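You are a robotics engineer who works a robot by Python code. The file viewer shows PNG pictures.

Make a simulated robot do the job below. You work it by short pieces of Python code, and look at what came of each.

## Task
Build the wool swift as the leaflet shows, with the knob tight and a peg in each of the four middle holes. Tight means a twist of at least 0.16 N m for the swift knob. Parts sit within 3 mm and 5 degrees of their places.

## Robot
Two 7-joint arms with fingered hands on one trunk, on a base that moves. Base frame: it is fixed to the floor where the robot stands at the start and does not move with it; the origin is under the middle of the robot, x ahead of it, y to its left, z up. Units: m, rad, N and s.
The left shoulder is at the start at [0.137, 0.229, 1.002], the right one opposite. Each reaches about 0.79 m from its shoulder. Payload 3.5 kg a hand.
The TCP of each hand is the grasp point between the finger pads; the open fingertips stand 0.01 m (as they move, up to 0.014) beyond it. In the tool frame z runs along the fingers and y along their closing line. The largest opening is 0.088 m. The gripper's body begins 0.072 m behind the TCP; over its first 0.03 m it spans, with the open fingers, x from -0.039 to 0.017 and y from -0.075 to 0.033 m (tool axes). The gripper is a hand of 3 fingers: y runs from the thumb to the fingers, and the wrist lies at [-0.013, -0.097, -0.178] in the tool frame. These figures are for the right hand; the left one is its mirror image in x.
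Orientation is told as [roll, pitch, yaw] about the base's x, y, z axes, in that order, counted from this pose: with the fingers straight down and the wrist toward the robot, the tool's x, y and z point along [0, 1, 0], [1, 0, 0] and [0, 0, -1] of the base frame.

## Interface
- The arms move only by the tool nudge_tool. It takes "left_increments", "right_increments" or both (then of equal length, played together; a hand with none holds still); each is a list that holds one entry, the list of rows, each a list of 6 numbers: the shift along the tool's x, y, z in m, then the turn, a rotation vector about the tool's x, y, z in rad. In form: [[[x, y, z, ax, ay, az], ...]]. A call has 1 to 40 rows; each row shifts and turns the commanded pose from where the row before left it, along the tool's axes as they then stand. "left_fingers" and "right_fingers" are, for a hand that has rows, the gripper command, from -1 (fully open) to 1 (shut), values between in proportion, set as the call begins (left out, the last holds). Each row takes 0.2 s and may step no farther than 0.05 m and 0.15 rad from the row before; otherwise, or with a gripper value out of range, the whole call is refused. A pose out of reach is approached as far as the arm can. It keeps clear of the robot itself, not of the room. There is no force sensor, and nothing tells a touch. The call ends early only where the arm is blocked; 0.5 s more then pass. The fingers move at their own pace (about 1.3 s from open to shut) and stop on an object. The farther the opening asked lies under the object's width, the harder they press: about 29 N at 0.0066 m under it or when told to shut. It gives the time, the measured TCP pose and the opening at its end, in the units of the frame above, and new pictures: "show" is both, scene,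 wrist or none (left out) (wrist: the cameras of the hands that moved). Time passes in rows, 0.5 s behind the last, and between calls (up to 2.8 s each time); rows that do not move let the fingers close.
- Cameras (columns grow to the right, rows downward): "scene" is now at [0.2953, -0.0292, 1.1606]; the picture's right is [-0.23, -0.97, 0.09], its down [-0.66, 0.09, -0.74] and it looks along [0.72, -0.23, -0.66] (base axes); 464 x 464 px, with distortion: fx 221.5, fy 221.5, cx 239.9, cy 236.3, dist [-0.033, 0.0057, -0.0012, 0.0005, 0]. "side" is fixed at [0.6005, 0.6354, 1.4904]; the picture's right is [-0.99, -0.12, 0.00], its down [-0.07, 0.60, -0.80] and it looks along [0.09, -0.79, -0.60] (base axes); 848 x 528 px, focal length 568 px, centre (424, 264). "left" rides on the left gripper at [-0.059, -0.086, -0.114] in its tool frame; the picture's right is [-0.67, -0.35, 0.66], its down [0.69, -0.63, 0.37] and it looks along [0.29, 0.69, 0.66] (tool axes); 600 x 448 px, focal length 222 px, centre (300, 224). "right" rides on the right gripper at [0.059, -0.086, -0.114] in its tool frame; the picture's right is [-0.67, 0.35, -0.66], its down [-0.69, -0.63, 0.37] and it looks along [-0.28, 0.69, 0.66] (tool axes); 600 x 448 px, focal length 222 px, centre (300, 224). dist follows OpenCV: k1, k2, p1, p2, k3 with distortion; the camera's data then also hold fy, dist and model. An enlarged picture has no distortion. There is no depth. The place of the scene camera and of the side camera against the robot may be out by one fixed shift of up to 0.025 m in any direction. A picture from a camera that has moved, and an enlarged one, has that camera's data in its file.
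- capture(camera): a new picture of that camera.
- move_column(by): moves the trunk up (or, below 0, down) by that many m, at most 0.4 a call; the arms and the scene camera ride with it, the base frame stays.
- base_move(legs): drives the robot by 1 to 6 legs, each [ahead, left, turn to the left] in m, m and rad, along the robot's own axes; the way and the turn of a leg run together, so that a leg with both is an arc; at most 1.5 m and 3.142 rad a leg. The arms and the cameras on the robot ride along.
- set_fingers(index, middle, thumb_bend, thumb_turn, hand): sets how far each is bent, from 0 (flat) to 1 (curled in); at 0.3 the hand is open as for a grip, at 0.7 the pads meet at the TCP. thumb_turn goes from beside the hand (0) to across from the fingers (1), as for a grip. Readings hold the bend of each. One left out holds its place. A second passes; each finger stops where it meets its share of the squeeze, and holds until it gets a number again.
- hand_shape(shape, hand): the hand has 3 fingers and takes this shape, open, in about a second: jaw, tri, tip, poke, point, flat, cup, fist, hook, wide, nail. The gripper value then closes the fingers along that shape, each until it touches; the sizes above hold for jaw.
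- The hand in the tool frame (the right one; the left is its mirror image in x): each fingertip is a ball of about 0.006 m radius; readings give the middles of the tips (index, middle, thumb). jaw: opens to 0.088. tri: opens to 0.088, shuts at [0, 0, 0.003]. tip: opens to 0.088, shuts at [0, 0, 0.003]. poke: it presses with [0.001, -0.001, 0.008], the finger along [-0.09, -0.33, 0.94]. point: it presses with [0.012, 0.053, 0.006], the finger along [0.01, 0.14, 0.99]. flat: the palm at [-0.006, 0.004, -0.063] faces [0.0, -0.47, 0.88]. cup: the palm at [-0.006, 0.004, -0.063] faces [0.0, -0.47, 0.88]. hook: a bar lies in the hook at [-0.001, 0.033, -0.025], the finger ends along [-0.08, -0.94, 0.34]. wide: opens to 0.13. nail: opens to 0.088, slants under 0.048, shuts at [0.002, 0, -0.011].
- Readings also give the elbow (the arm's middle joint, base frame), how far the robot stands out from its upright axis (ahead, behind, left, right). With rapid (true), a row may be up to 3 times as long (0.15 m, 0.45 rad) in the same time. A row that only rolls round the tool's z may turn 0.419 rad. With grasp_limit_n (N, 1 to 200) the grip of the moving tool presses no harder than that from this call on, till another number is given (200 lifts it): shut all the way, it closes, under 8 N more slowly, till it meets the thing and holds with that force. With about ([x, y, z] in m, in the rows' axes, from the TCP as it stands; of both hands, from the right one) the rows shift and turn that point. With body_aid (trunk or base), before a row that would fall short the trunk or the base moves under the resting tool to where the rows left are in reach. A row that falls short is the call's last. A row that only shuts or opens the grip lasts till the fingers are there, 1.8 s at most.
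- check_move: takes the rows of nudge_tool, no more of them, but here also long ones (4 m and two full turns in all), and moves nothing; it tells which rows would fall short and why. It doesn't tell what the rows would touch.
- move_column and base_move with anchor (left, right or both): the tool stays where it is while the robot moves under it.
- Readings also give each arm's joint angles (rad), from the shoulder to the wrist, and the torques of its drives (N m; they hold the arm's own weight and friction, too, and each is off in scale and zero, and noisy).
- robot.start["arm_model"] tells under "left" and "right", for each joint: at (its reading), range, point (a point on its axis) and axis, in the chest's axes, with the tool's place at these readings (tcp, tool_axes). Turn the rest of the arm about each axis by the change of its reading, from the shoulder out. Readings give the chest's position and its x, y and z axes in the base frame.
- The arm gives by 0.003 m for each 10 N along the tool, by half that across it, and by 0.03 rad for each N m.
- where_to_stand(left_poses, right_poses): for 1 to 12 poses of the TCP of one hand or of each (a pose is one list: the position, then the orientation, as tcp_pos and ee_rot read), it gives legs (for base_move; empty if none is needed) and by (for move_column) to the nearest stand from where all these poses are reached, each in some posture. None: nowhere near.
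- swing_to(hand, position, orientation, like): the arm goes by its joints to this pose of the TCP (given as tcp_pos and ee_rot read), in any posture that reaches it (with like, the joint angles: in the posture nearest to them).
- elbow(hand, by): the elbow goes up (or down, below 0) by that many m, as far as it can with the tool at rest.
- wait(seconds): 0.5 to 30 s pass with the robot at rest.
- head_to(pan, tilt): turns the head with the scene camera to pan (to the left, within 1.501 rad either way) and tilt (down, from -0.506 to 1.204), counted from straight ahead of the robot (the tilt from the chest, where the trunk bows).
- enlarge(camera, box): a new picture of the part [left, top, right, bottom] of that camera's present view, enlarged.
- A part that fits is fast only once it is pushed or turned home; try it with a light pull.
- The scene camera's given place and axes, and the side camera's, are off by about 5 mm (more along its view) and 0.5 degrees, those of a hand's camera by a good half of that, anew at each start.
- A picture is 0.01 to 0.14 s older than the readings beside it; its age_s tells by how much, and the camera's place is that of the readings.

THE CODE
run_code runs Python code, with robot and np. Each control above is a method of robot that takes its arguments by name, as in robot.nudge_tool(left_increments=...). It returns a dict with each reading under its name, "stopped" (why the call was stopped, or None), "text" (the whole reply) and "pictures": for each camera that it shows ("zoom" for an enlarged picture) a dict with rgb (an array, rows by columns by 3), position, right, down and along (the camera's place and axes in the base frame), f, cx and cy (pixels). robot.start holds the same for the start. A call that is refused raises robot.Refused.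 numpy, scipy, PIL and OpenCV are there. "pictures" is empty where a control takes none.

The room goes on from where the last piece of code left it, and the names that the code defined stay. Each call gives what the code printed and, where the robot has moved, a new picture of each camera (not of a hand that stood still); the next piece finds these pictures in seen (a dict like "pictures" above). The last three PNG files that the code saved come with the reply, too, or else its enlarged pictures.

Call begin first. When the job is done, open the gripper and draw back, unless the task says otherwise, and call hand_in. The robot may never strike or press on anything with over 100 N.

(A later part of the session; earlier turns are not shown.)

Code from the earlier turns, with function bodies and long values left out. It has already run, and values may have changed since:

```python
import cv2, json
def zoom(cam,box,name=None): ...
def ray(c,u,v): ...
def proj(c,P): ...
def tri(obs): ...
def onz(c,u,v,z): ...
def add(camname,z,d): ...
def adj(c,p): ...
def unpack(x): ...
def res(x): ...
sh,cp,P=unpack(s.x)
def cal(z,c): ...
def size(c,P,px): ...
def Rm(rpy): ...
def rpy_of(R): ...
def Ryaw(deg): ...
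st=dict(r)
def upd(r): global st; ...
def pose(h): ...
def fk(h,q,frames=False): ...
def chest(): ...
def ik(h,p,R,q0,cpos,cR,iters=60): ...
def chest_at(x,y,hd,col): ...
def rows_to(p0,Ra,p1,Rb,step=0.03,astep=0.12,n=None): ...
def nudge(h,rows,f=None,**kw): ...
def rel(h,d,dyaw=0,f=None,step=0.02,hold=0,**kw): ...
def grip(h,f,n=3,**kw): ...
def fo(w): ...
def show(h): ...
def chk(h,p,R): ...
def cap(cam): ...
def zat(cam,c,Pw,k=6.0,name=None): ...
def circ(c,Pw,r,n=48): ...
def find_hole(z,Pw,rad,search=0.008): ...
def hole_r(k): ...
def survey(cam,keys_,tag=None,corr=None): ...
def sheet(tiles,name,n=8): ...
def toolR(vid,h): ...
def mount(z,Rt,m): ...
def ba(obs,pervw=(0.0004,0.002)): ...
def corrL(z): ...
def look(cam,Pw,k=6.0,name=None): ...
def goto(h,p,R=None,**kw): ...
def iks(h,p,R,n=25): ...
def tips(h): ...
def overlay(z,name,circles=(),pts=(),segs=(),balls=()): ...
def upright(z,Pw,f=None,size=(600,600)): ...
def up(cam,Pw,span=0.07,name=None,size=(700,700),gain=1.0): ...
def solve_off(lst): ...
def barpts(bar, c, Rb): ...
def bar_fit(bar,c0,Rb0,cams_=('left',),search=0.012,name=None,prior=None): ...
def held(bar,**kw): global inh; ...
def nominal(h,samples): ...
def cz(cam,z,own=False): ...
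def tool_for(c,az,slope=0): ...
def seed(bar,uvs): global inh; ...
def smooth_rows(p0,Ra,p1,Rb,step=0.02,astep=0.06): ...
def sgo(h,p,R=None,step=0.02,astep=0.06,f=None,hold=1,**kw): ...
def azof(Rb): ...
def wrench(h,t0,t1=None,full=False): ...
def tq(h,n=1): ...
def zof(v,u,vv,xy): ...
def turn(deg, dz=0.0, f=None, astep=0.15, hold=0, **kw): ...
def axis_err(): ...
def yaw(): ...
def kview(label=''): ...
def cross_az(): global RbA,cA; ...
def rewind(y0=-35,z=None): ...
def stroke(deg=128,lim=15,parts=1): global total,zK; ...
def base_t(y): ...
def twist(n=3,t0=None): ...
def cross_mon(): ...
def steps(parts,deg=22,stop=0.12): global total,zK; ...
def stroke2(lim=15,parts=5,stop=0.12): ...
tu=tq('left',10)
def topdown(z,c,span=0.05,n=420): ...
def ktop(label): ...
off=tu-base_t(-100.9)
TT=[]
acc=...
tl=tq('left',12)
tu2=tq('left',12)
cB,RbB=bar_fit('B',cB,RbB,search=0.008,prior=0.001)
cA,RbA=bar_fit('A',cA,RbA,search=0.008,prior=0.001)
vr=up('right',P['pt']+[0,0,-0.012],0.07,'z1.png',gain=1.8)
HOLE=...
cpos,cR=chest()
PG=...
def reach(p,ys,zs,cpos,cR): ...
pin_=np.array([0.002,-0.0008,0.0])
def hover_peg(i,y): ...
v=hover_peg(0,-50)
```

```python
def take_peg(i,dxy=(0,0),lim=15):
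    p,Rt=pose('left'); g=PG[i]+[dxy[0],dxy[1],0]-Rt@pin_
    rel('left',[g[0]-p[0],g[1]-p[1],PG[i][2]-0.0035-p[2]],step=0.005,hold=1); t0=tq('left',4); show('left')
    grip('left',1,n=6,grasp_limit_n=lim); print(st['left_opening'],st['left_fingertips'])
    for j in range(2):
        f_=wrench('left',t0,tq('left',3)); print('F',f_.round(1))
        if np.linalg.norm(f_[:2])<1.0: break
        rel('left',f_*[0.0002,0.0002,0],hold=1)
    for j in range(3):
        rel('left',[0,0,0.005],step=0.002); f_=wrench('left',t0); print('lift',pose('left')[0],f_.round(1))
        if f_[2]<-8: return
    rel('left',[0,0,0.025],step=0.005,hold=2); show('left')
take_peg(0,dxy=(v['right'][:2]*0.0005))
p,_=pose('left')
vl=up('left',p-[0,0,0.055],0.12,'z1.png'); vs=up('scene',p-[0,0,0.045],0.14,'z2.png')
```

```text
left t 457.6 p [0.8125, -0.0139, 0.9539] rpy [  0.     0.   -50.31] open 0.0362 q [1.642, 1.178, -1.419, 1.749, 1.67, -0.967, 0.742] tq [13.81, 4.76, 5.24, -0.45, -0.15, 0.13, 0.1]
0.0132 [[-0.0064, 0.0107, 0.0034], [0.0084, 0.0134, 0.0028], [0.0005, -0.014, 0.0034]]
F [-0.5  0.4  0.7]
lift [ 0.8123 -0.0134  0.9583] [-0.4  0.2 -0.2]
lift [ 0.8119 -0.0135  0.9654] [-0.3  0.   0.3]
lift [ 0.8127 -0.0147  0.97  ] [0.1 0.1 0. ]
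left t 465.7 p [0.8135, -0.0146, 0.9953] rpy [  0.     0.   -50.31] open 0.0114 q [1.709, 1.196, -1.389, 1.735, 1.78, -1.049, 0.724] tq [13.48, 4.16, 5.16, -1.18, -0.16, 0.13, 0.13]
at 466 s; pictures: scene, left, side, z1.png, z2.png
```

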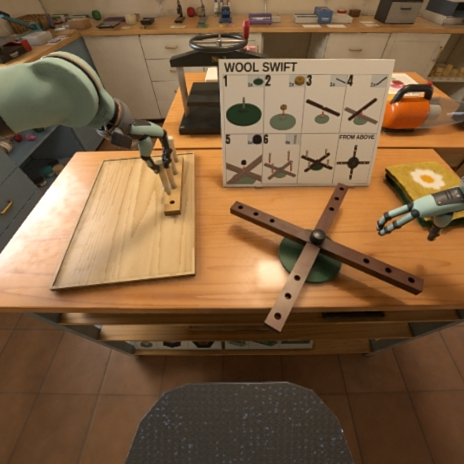

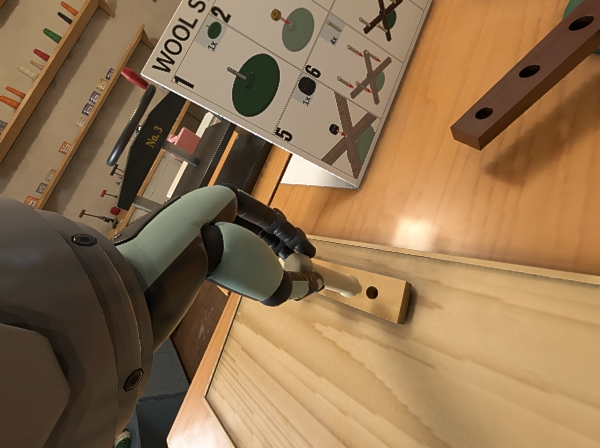

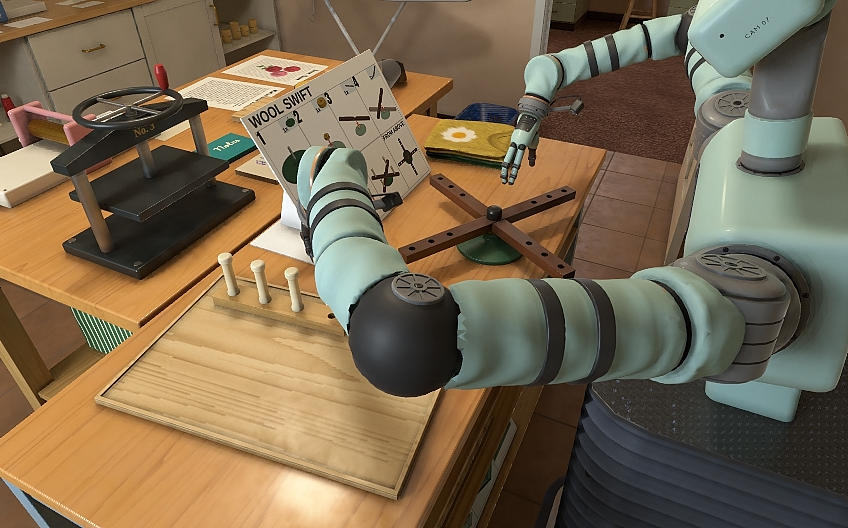

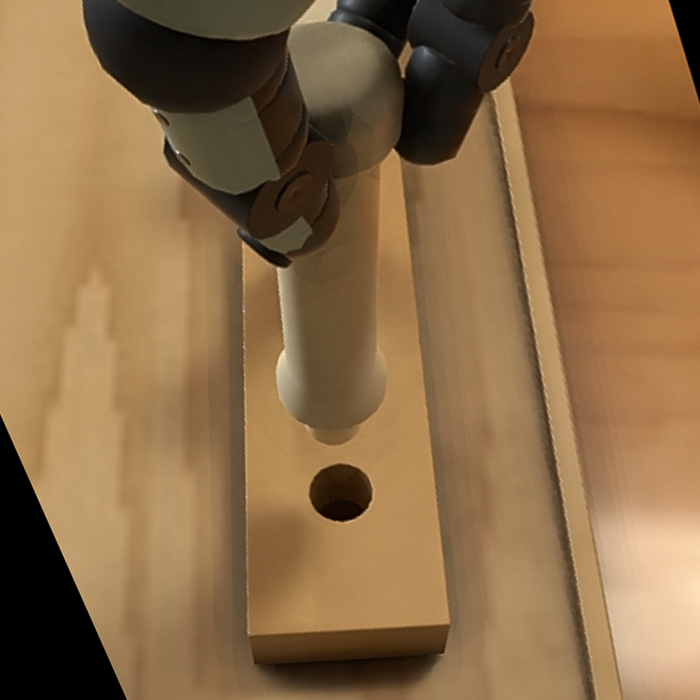

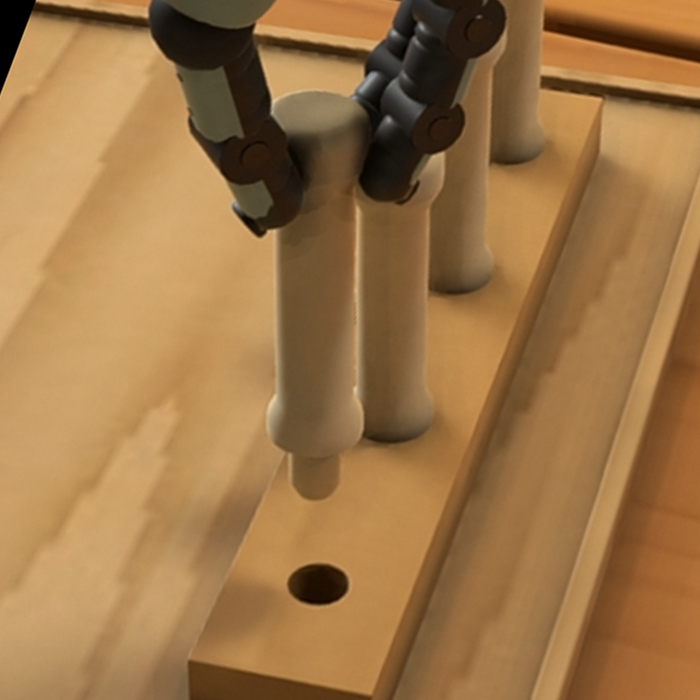

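```python
TIP=0.0845
def peg_views(H,zoff=0.006,span=0.06,scene=True):
    global vl,vr,vs
    vl=up('left',H+[0,0,zoff],span,'z1.png',gain=1.4,size=(600,600)); vr=up('right',H+[0,0,zoff],span,'z2.png',gain=1.6,size=(600,600))
    if scene: vs=up('scene',H+[0,0,zoff],span,'z3.png',gain=1.3,size=(600,600))
def carry(H,y,zc=1.07,via=None):
    p,_=pose('left'); sgo('left',[p[0],p[1],zc],step=0.02)
    Rt=Ryaw(y); g=H-Rt@pin_
    if via is not None: sgo('left',[via[0],via[1],zc],Ryaw(via[2]),step=0.03,astep=0.1)
    sgo('left',[g[0],g[1],zc],Rt,step=0.03,astep=0.1)
    sgo('left',[g[0],g[1],H[2]+TIP+0.008],Rt,step=0.012,hold=2); show('left')
H=HOLE['B5']; carry(H,-100); peg_views(H)
```

```text
left t 472.6 p [0.671, -0.1859, 1.0145] rpy [   0.29    0.29 -100.21] open 0.0114 q [1.726, 0.719, -1.208, 1.564, 2.142, -1.204, 0.082] tq [14.95, 4.97, 5.14, -0.34, 0.04, 0.2, 0.08]
at 473 s; pictures: scene, left, side, z1.png, z2.png, z3.png
```

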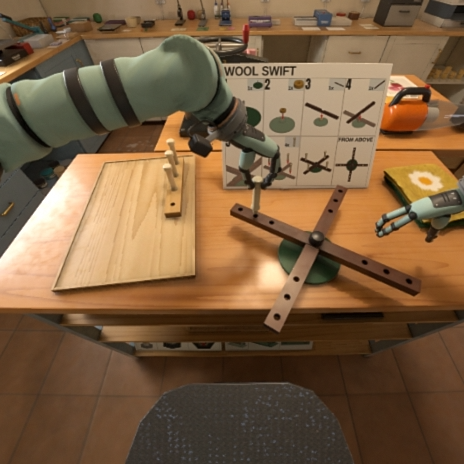

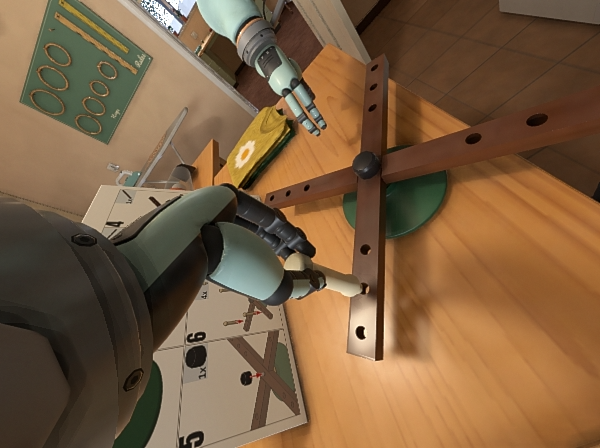

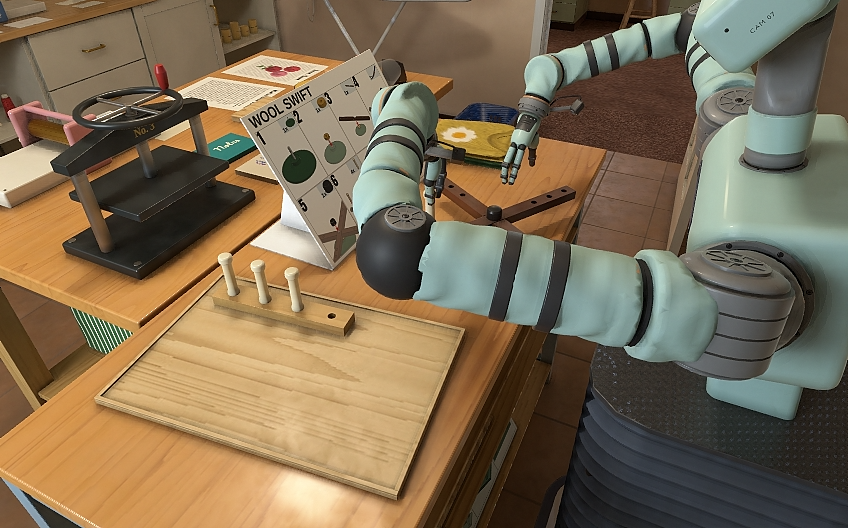

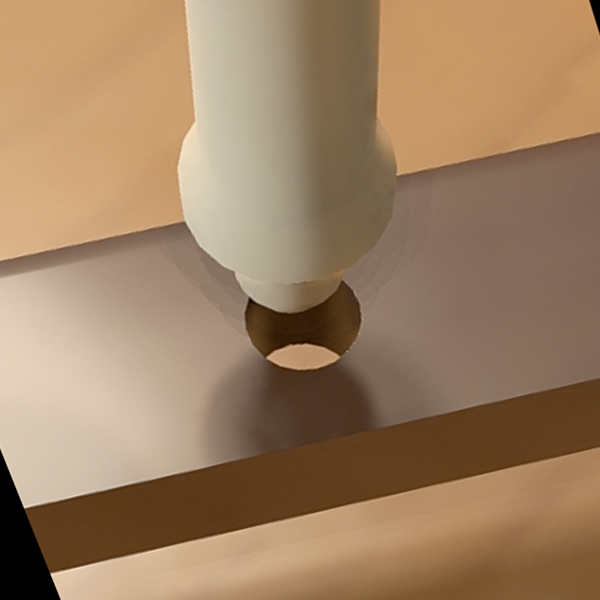

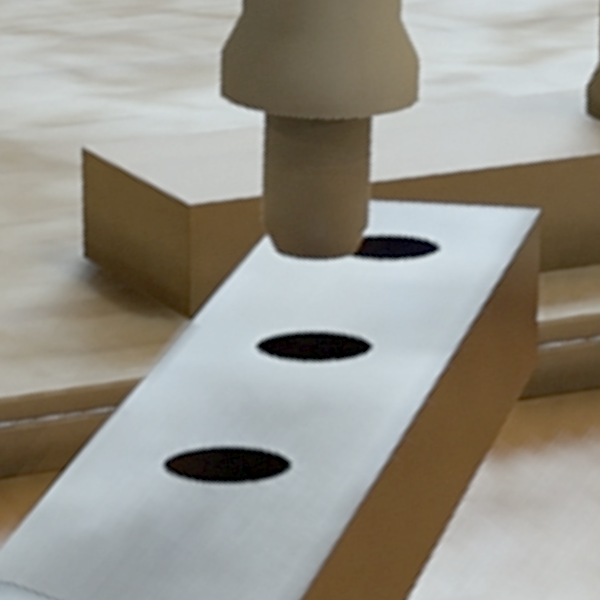

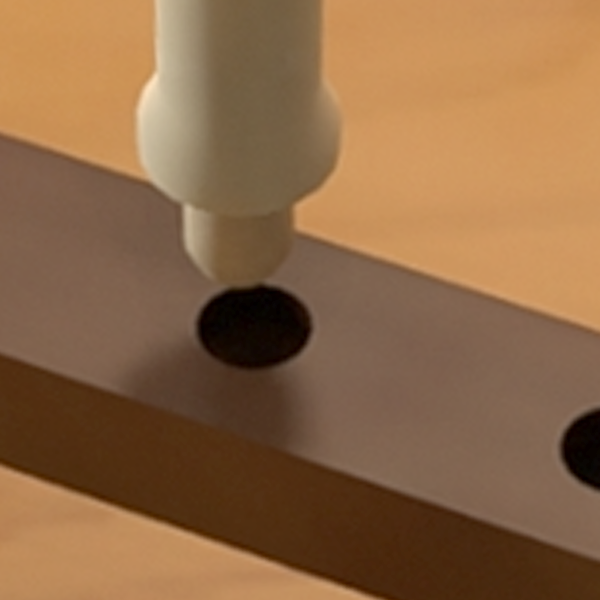

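```python
d=solve_off([(vl,-1.35),(vr,0.25),(vs,-1.55)])
rel('left',-d+[0,0,-0.0075],step=0.003,hold=2); show('left'); peg_views(H)
```

```text
offset mm [1.094  1.0841] res [-0.1101 -0.0704  0.1023]
left t 473.7 p [0.6706, -0.1872, 1.0071] rpy [   0.29    0.17 -100.21] open 0.0119 q [1.714, 0.714, -1.211, 1.569, 2.122, -1.19, 0.082] tq [15.2, 5.08, 5.15, -0.19, 0.04, 0.18, 0.11]
at 474 s; pictures: scene, left, side, z1.png, z2.png, z3.png
```

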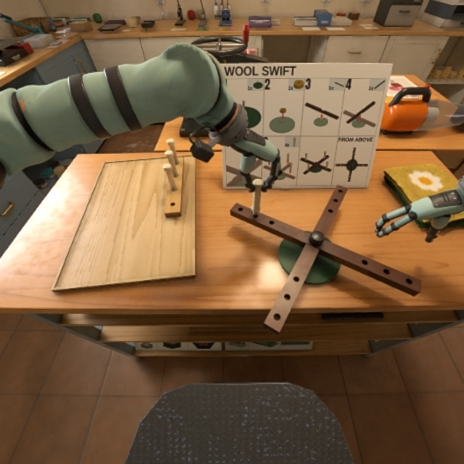

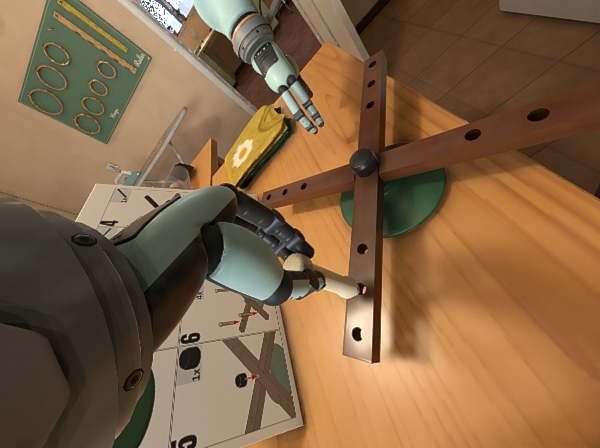

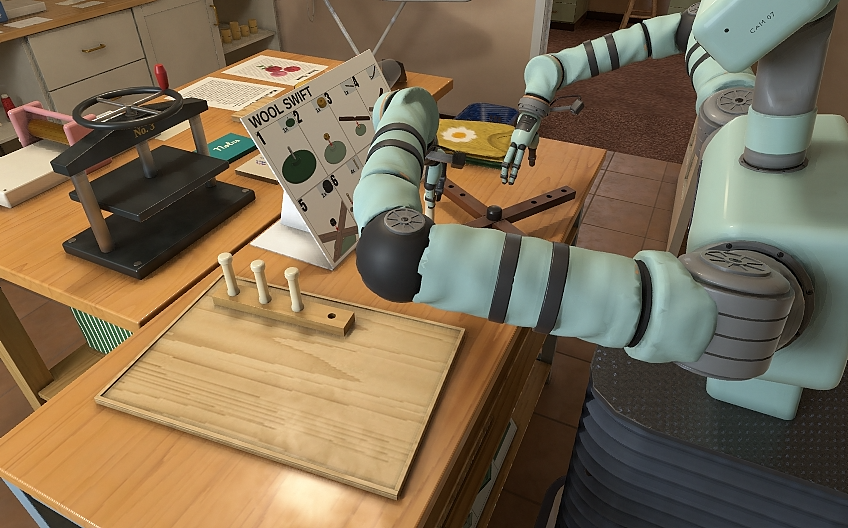

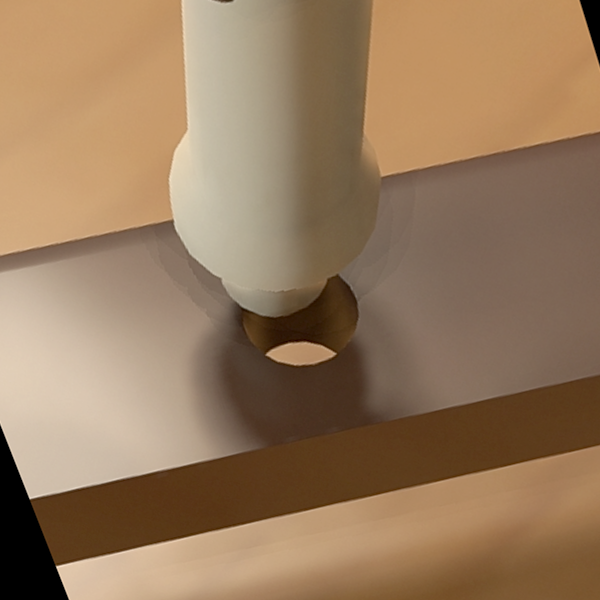

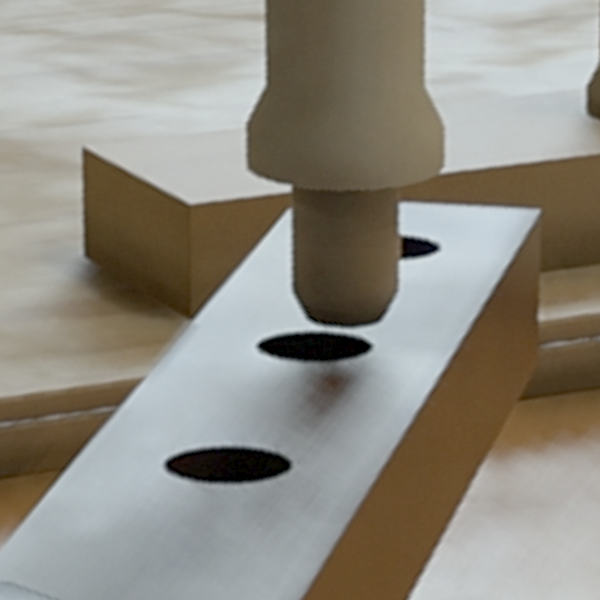

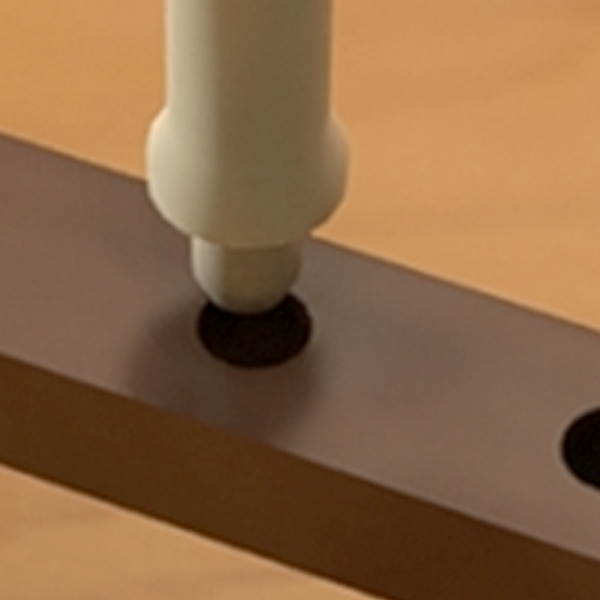

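```python
def crops(H,cams_=('left','right'),label=''):
    out=[]
    for cam in cams_:
        im=up(cam,H+[0,0,0.008],0.04,gain=1.4,size=(280,280))['rgb'].copy(); cv2.putText(im,label,(4,14),0,0.5,(255,0,0),1); out.append(im)
    return np.vstack(out)
TT=[]
for i in range(6):
    upd(robot.wait(seconds=0.8)); TT.append(crops(H,label=str(st['t']))); print(st['left_opening'],st['left_fingertips'],st['left_bend'])
sheet(TT,'z1.png',6)
```

```text
0.0119 [[-0.0043, 0.0102, 0.0032], [0.009, 0.0137, 0.003], [-0.0009, -0.0135, 0.0027]] [0.67, 0.64, 0.64, 1.0]
0.0119 [[-0.0043, 0.0102, 0.0032], [0.009, 0.0137, 0.003], [-0.0009, -0.0135, 0.0027]] [0.67, 0.64, 0.64, 1.0]
0.0116 [[-0.0049, 0.009, 0.0039], [0.0096, 0.014, 0.0044], [0.0008, -0.0132, 0.0035]] [0.66, 0.63, 0.64, 1.0]
0.0116 [[-0.0049, 0.009, 0.0039], [0.0096, 0.014, 0.0044], [0.0008, -0.0132, 0.0035]] [0.66, 0.63, 0.64, 1.0]
0.0125 [[-0.0052, 0.01, 0.0032], [0.009, 0.0139, 0.0033], [0.0005, -0.0125, 0.0019]] [0.66, 0.63, 0.64, 1.0]
0.0126 [[-0.0052, 0.01, 0.0032], [0.009, 0.0139, 0.0033], [0.0005, -0.0125, 0.0019]] [0.66, 0.63, 0.64, 1.0]
at 479 s; pictures: scene, side, z1.png
```

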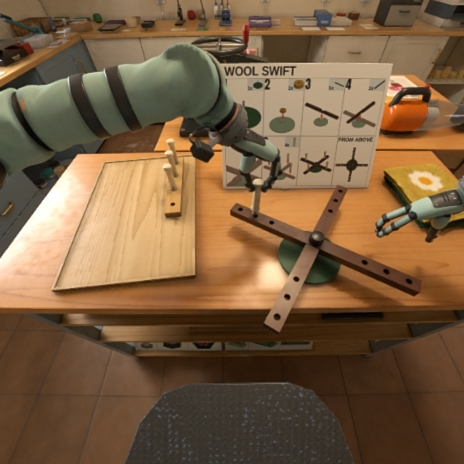

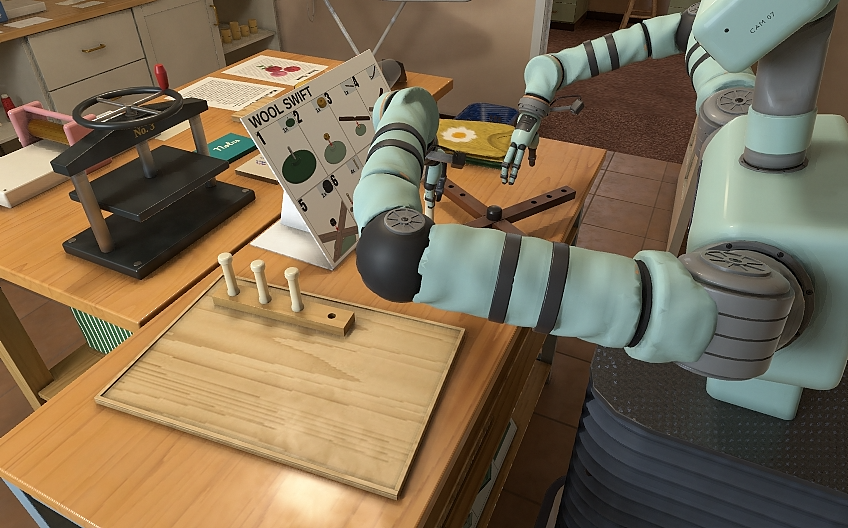

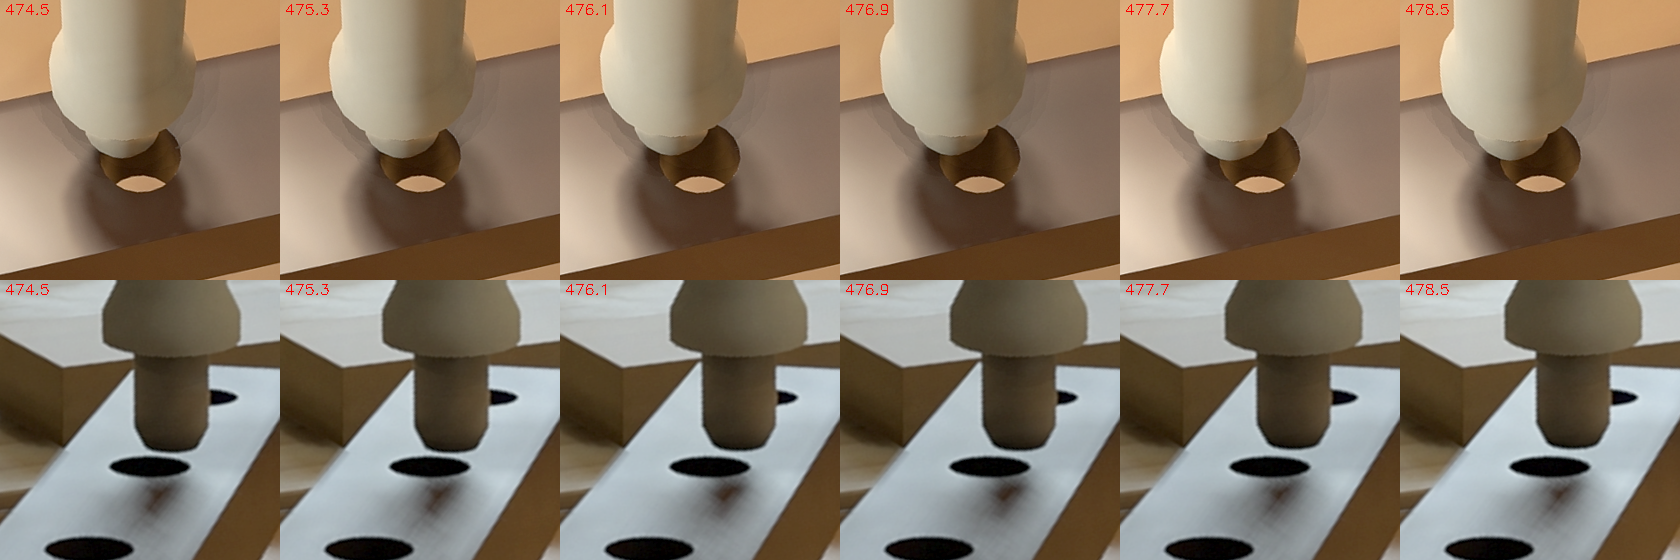

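```python
grip('left',fo(0.0095),n=2,grasp_limit_n=40)
TT=[]
for i in range(6):
    upd(robot.wait(seconds=0.8)); TT.append(crops(H,label=str(st['t']))); print(st['left_opening'],st['left_fingertips'],st['left_bend'])
sheet(TT,'z1.png',6)
```

```text
0.0125 [[-0.0052, 0.01, 0.0032], [0.0101, 0.014, 0.0038], [-0.0003, -0.0138, 0.002]] [0.66, 0.63, 0.64, 1.0]
0.0115 [[-0.006, 0.0091, 0.003], [0.0101, 0.014, 0.0038], [-0.0011, -0.0139, 0.0029]] [0.67, 0.63, 0.64, 1.0]
0.011 [[-0.0046, 0.0084, 0.0039], [0.009, 0.0142, 0.0034], [-0.0011, -0.0139, 0.0029]] [0.66, 0.63, 0.64, 1.0]
0.0124 [[-0.0048, 0.0097, 0.0039], [0.009, 0.0142, 0.0034], [-0.0011, -0.0139, 0.0029]] [0.66, 0.63, 0.64, 1.0]
0.0124 [[-0.0055, 0.0097, 0.0038], [0.0096, 0.0142, 0.0034], [0.0, -0.0134, 0.0025]] [0.67, 0.63, 0.64, 1.0]
0.0124 [[-0.0055, 0.0097, 0.0038], [0.0096, 0.0142, 0.0034], [0.0, -0.0134, 0.0025]] [0.67, 0.63, 0.64, 1.0]
at 484 s; pictures: scene, side, z1.png
```

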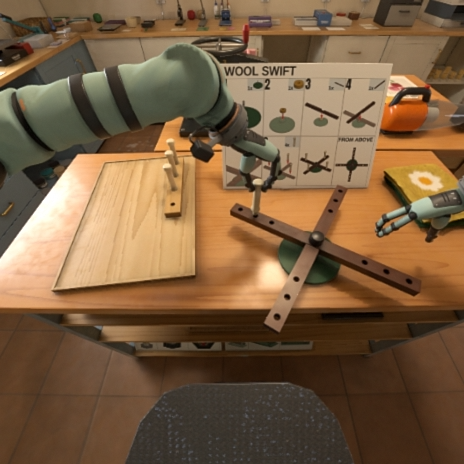

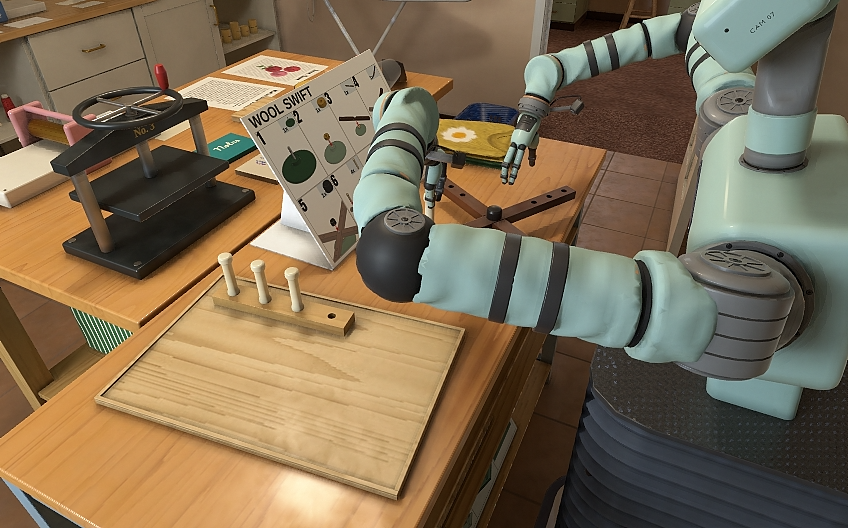

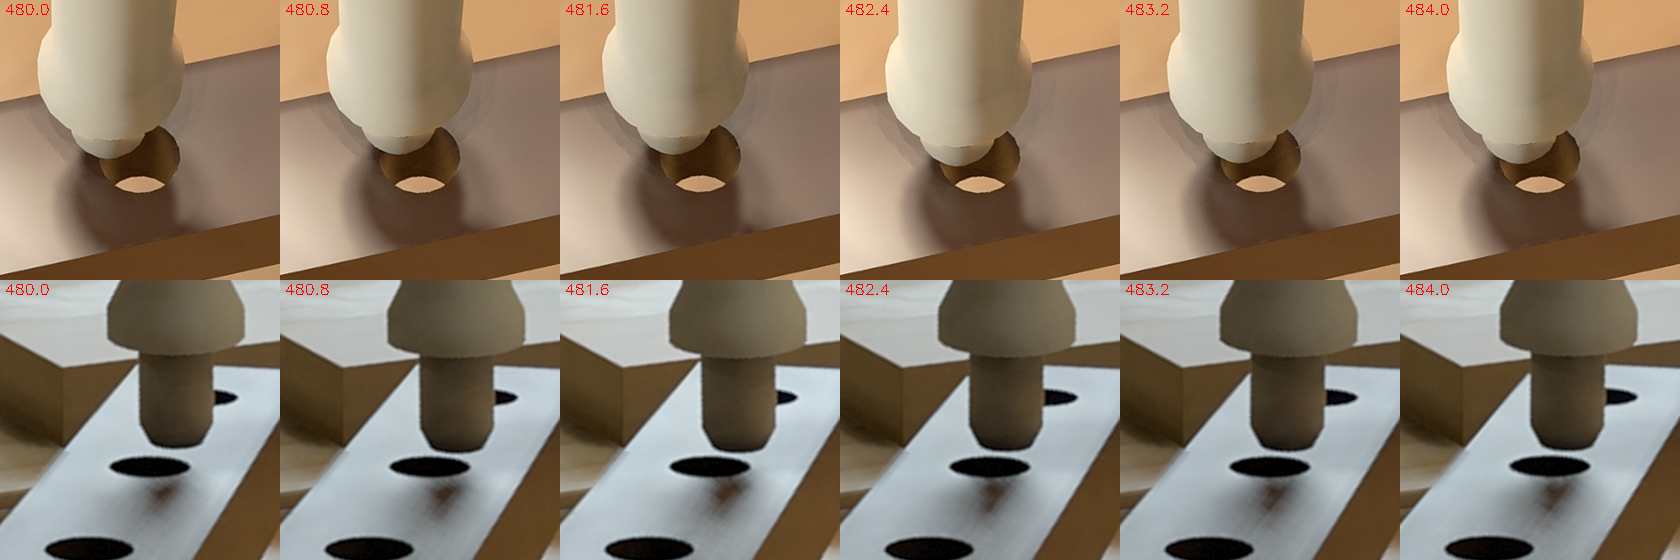

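```python
t0=tq('left',1)
d=solve_off([(vl,-2.85),(vr,2.6)])
rel('left',-d,hold=0); TT=[crops(H,label='aligned')]
for j in range(2):
    rel('left',[0,0,-0.003],step=0.0015); f_=wrench('left',t0); print(pose('left')[0],f_.round(1)); TT.append(crops(H,label='down'))
    if f_[2]>2.5: break
sheet(TT,'z1.png',3)
```

```text
offset mm [ 3.2403 -0.106 ] res [-0. -0.]
[ 0.6671 -0.1873  1.0034] [-0.1 -0.  -0.4]
[ 0.6669 -0.1851  1.0003] [-0.1  0.8  0.7]
at 486 s; pictures: scene, left, side, z1.png
```

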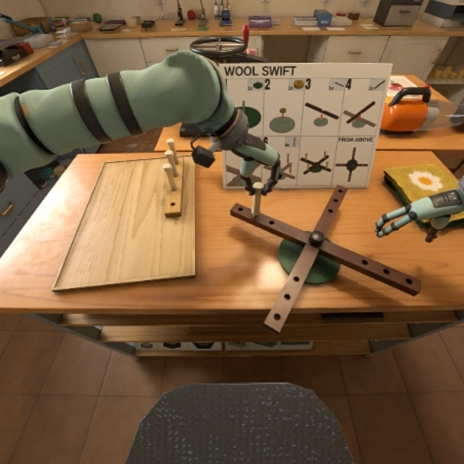

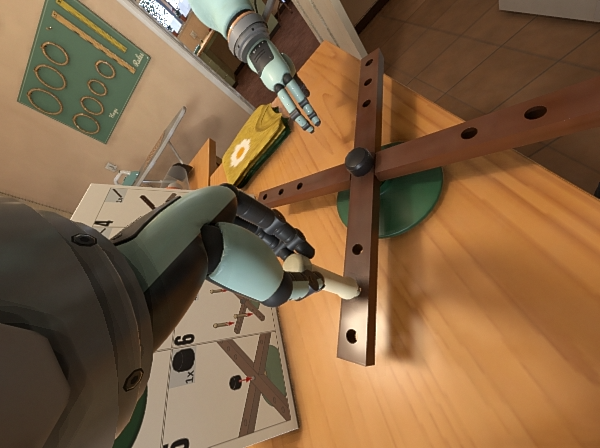

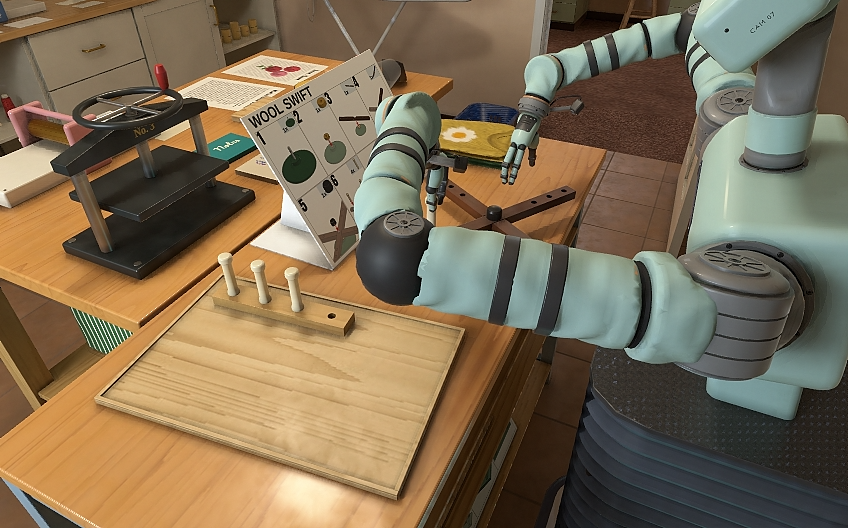

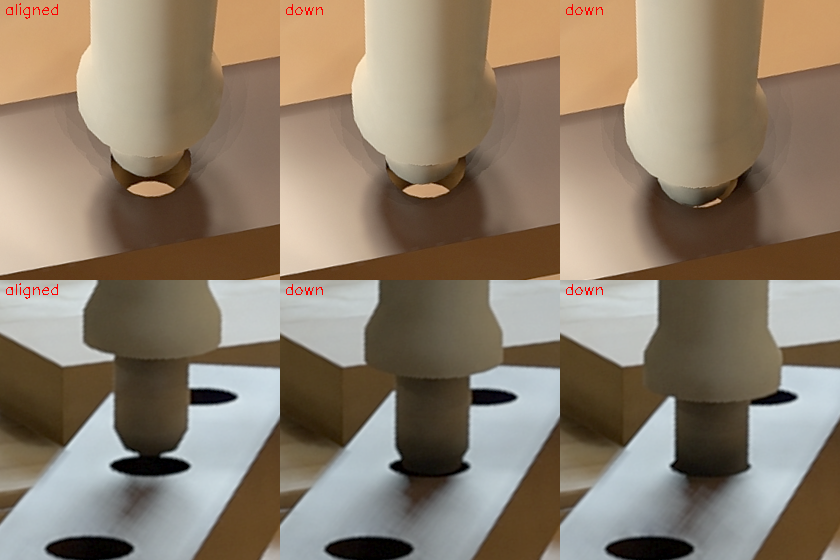

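```python
TT=[]
for j in range(9):
    rel('left',[0,0,-0.002],step=0.001); f_=wrench('left',t0); print(pose('left')[0],f_.round(1)); 
    if j>=3: TT.append(crops(H,label='%d F %.1f'%(j,f_[2])))
    if f_[2]>4: break
sheet(TT,'z1.png',6)
```

```text
[ 0.6664 -0.1871  0.9991] [-0.4  0.3 -0.1]
[ 0.6663 -0.1869  0.9974] [-0.1  0.  -0.4]
[ 0.6684 -0.1857  0.9946] [ 0.  -0.2 -0.9]
[ 0.6674 -0.1877  0.9924] [-0.3  0.1 -0.6]
[ 0.6664 -0.1867  0.9907] [-0.2  0.7  0.1]
[ 0.6677 -0.1869  0.9877] [-0.2  0.  -0.3]
[ 0.6667 -0.1857  0.9863] [-0.   0.5  0.4]
[ 0.6672 -0.1875  0.9835] [-0.3  0.2  0.2]
[ 0.6667 -0.1867  0.9816] [-0.2  0.9  1.9]
at 495 s; pictures: scene, left, side, z1.png
```

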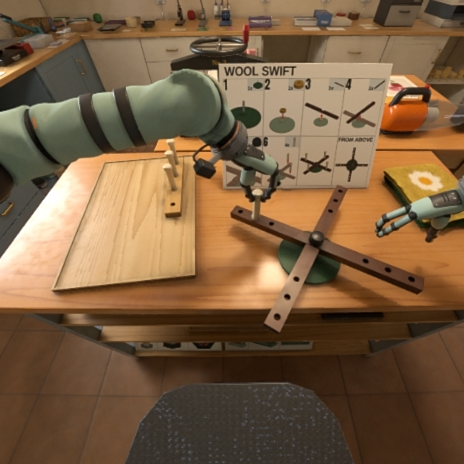

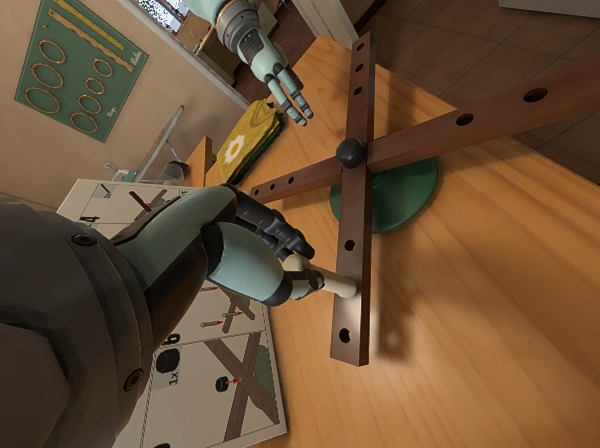

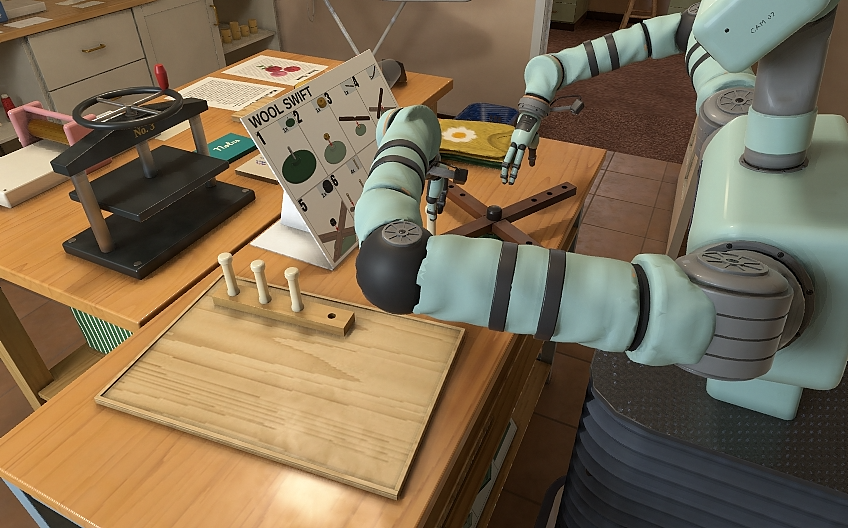

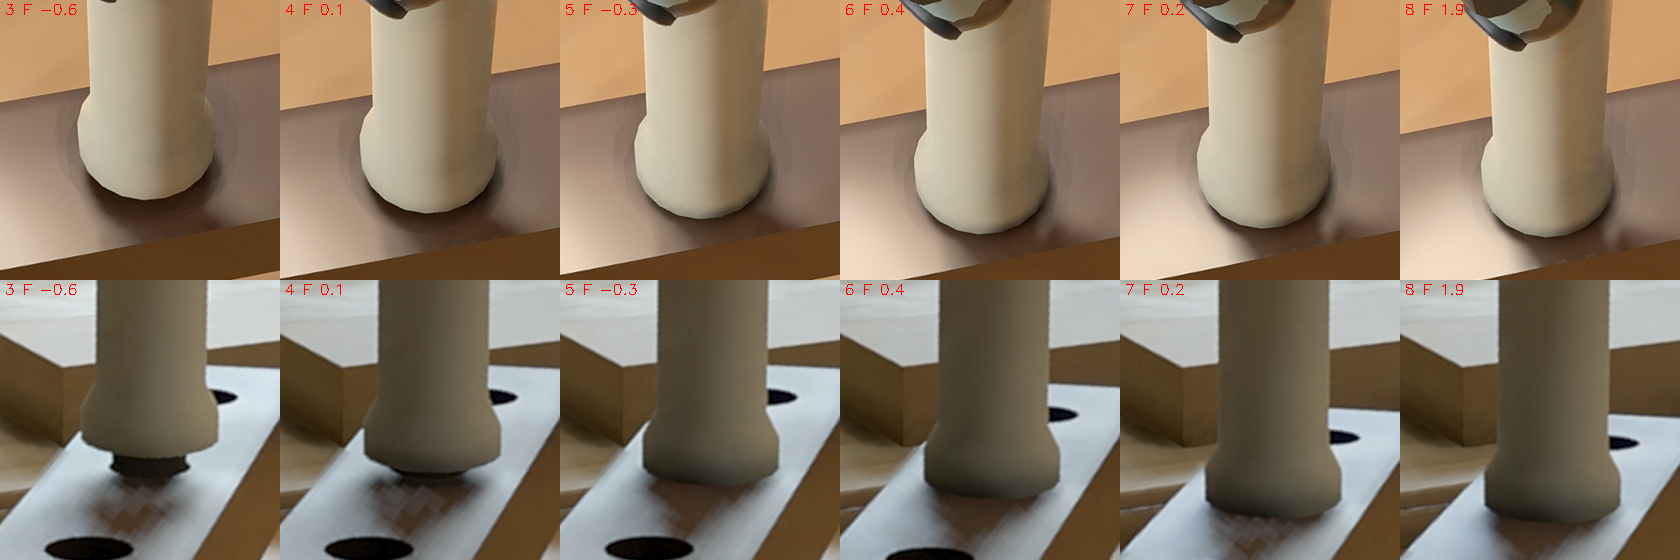

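```python
TT=[]
rel('left',[0,0,-0.001],step=0.001); f_=wrench('left',t0,tq('left',3)); print(pose('left')[0],f_.round(1)); TT.append(crops(H,label='press %.1f'%f_[2]))
rel('left',[0,0,0.007],step=0.0015); f_=wrench('left',t0,tq('left',3)); print(pose('left')[0],f_.round(1)); TT.append(crops(H,label='level %.1f'%f_[2]))
rel('left',[0,0,0.003],step=0.0015); f_=wrench('left',t0,tq('left',3)); print(pose('left')[0],f_.round(1)); TT.append(crops(H,label='pull %.1f'%f_[2]))
sheet(TT,'z1.png',3)
```

```text
[ 0.666  -0.1852  0.982 ] [0.1 1.2 3.6]
[ 0.6682 -0.1867  0.9884] [-0.2  0.3  0.2]
[ 0.6678 -0.1862  0.9913] [-0.1  0.2  0. ]
at 501 s; pictures: scene, left, side, z1.png
```

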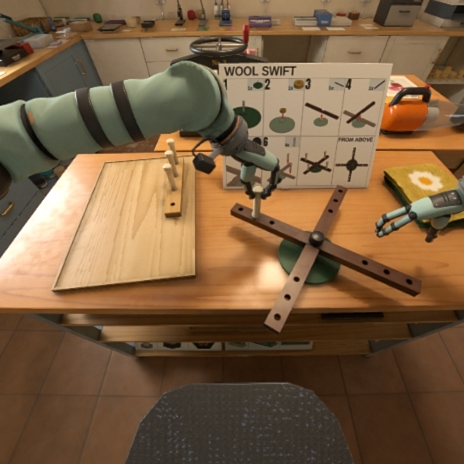

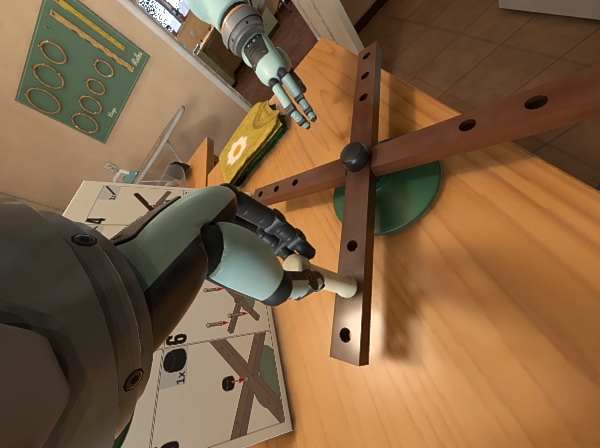

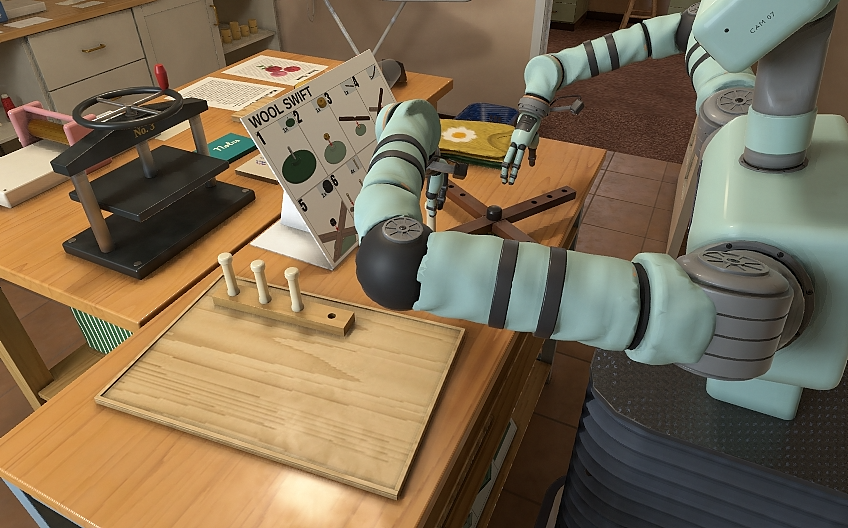

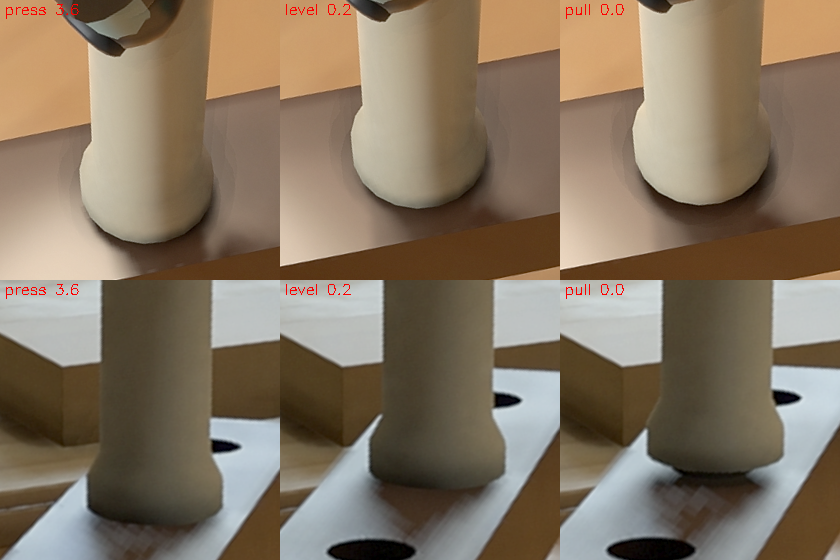

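```python
rel('left',[0,0,-0.0035],step=0.0012,hold=1); TT=[crops(H,label='seat')]
grip('left',fo(0.036),n=3); TT.append(crops(H,label='open'))
rel('left',[0,0,0.02],step=0.005); rel('left',[0,0,0.04],step=0.015,hold=1); TT.append(crops(H,label='clear')); show('left')
sheet(TT,'z1.png',3)
v=up('right',H+[0,0,0.035],0.12,'z2.png',gain=1.4)
```

```text
left t 506.2 p [0.6685, -0.1862, 1.0466] rpy [   0.29    0.29 -100.21] open 0.0331 q [1.778, 0.726, -1.178, 1.552, 2.201, -1.264, 0.119] tq [15.11, 4.57, 4.96, -0.93, 0.01, 0.17, 0.08]
at 506 s; pictures: scene, left, side, z1.png, z2.png
```

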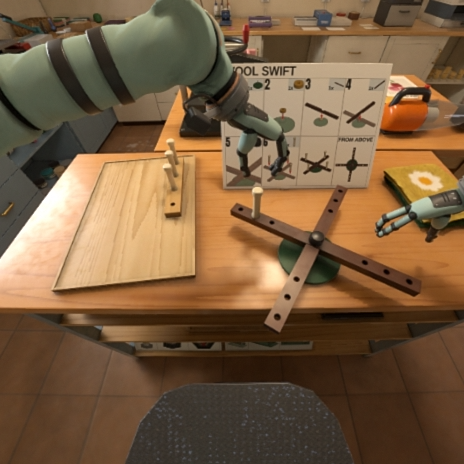

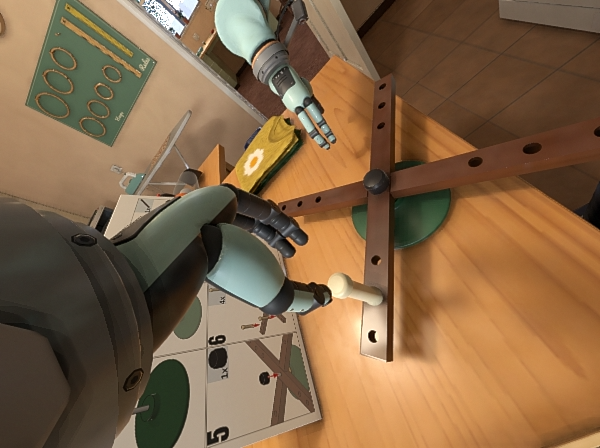

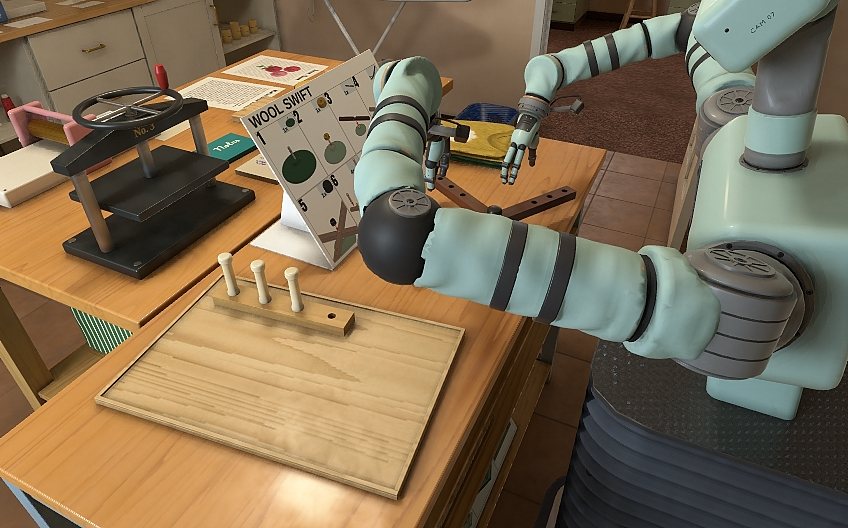

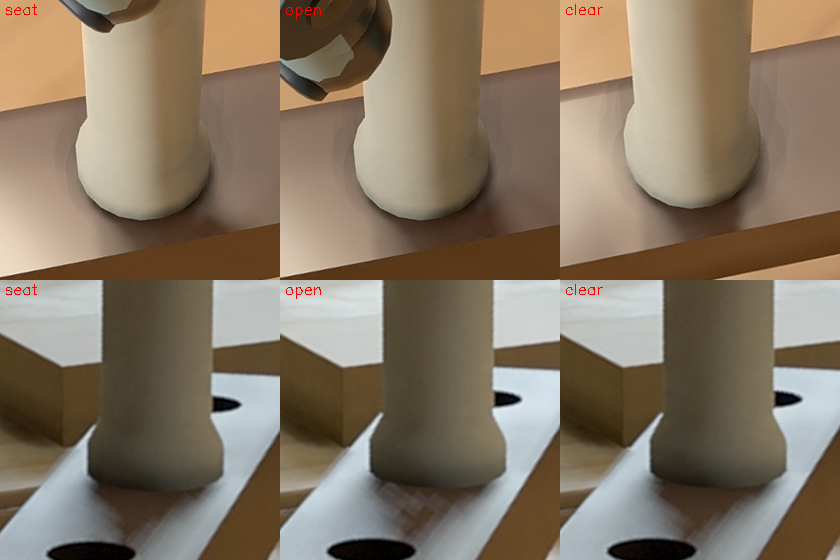

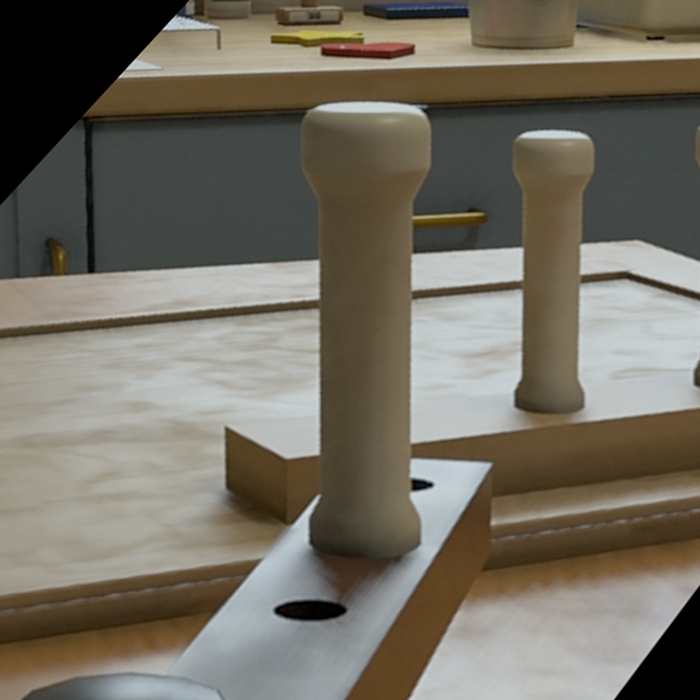

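```python
sgo('right',[0.49,-0.51,0.935],Ryaw(60),step=0.02)
sgo('right',[0.40,-0.545,0.935],Ryaw(60),step=0.025); show('right')
p,_=pose('left'); sgo('left',[0.74,-0.10,1.06],Ryaw(-70),step=0.035,astep=0.12)
v=hover_peg(1,-45)
```

```text
right t 509.1 p [0.4002, -0.5447, 0.9346] rpy [ 0.06  0.   60.1 ] open 0.0876 q [1.48, 1.993, -1.716, 1.71, -0.965, 1.381, 1.04] tq [5.1, 3.92, 5.01, -2.07, 0.26, 0.27, 0.14]
left t 514.3 p [0.8715, -0.0242, 0.9809] rpy [  0.    -0.29 -45.32] open 0.0331 q [1.681, 1.056, -1.395, 1.454, 1.785, -1.028, 0.642] tq [15.32, 5.03, 4.86, -0.52, -0.11, 0.14, 0.07]
at 514 s; pictures: scene, right, left, side, z1.png, z2.png
```

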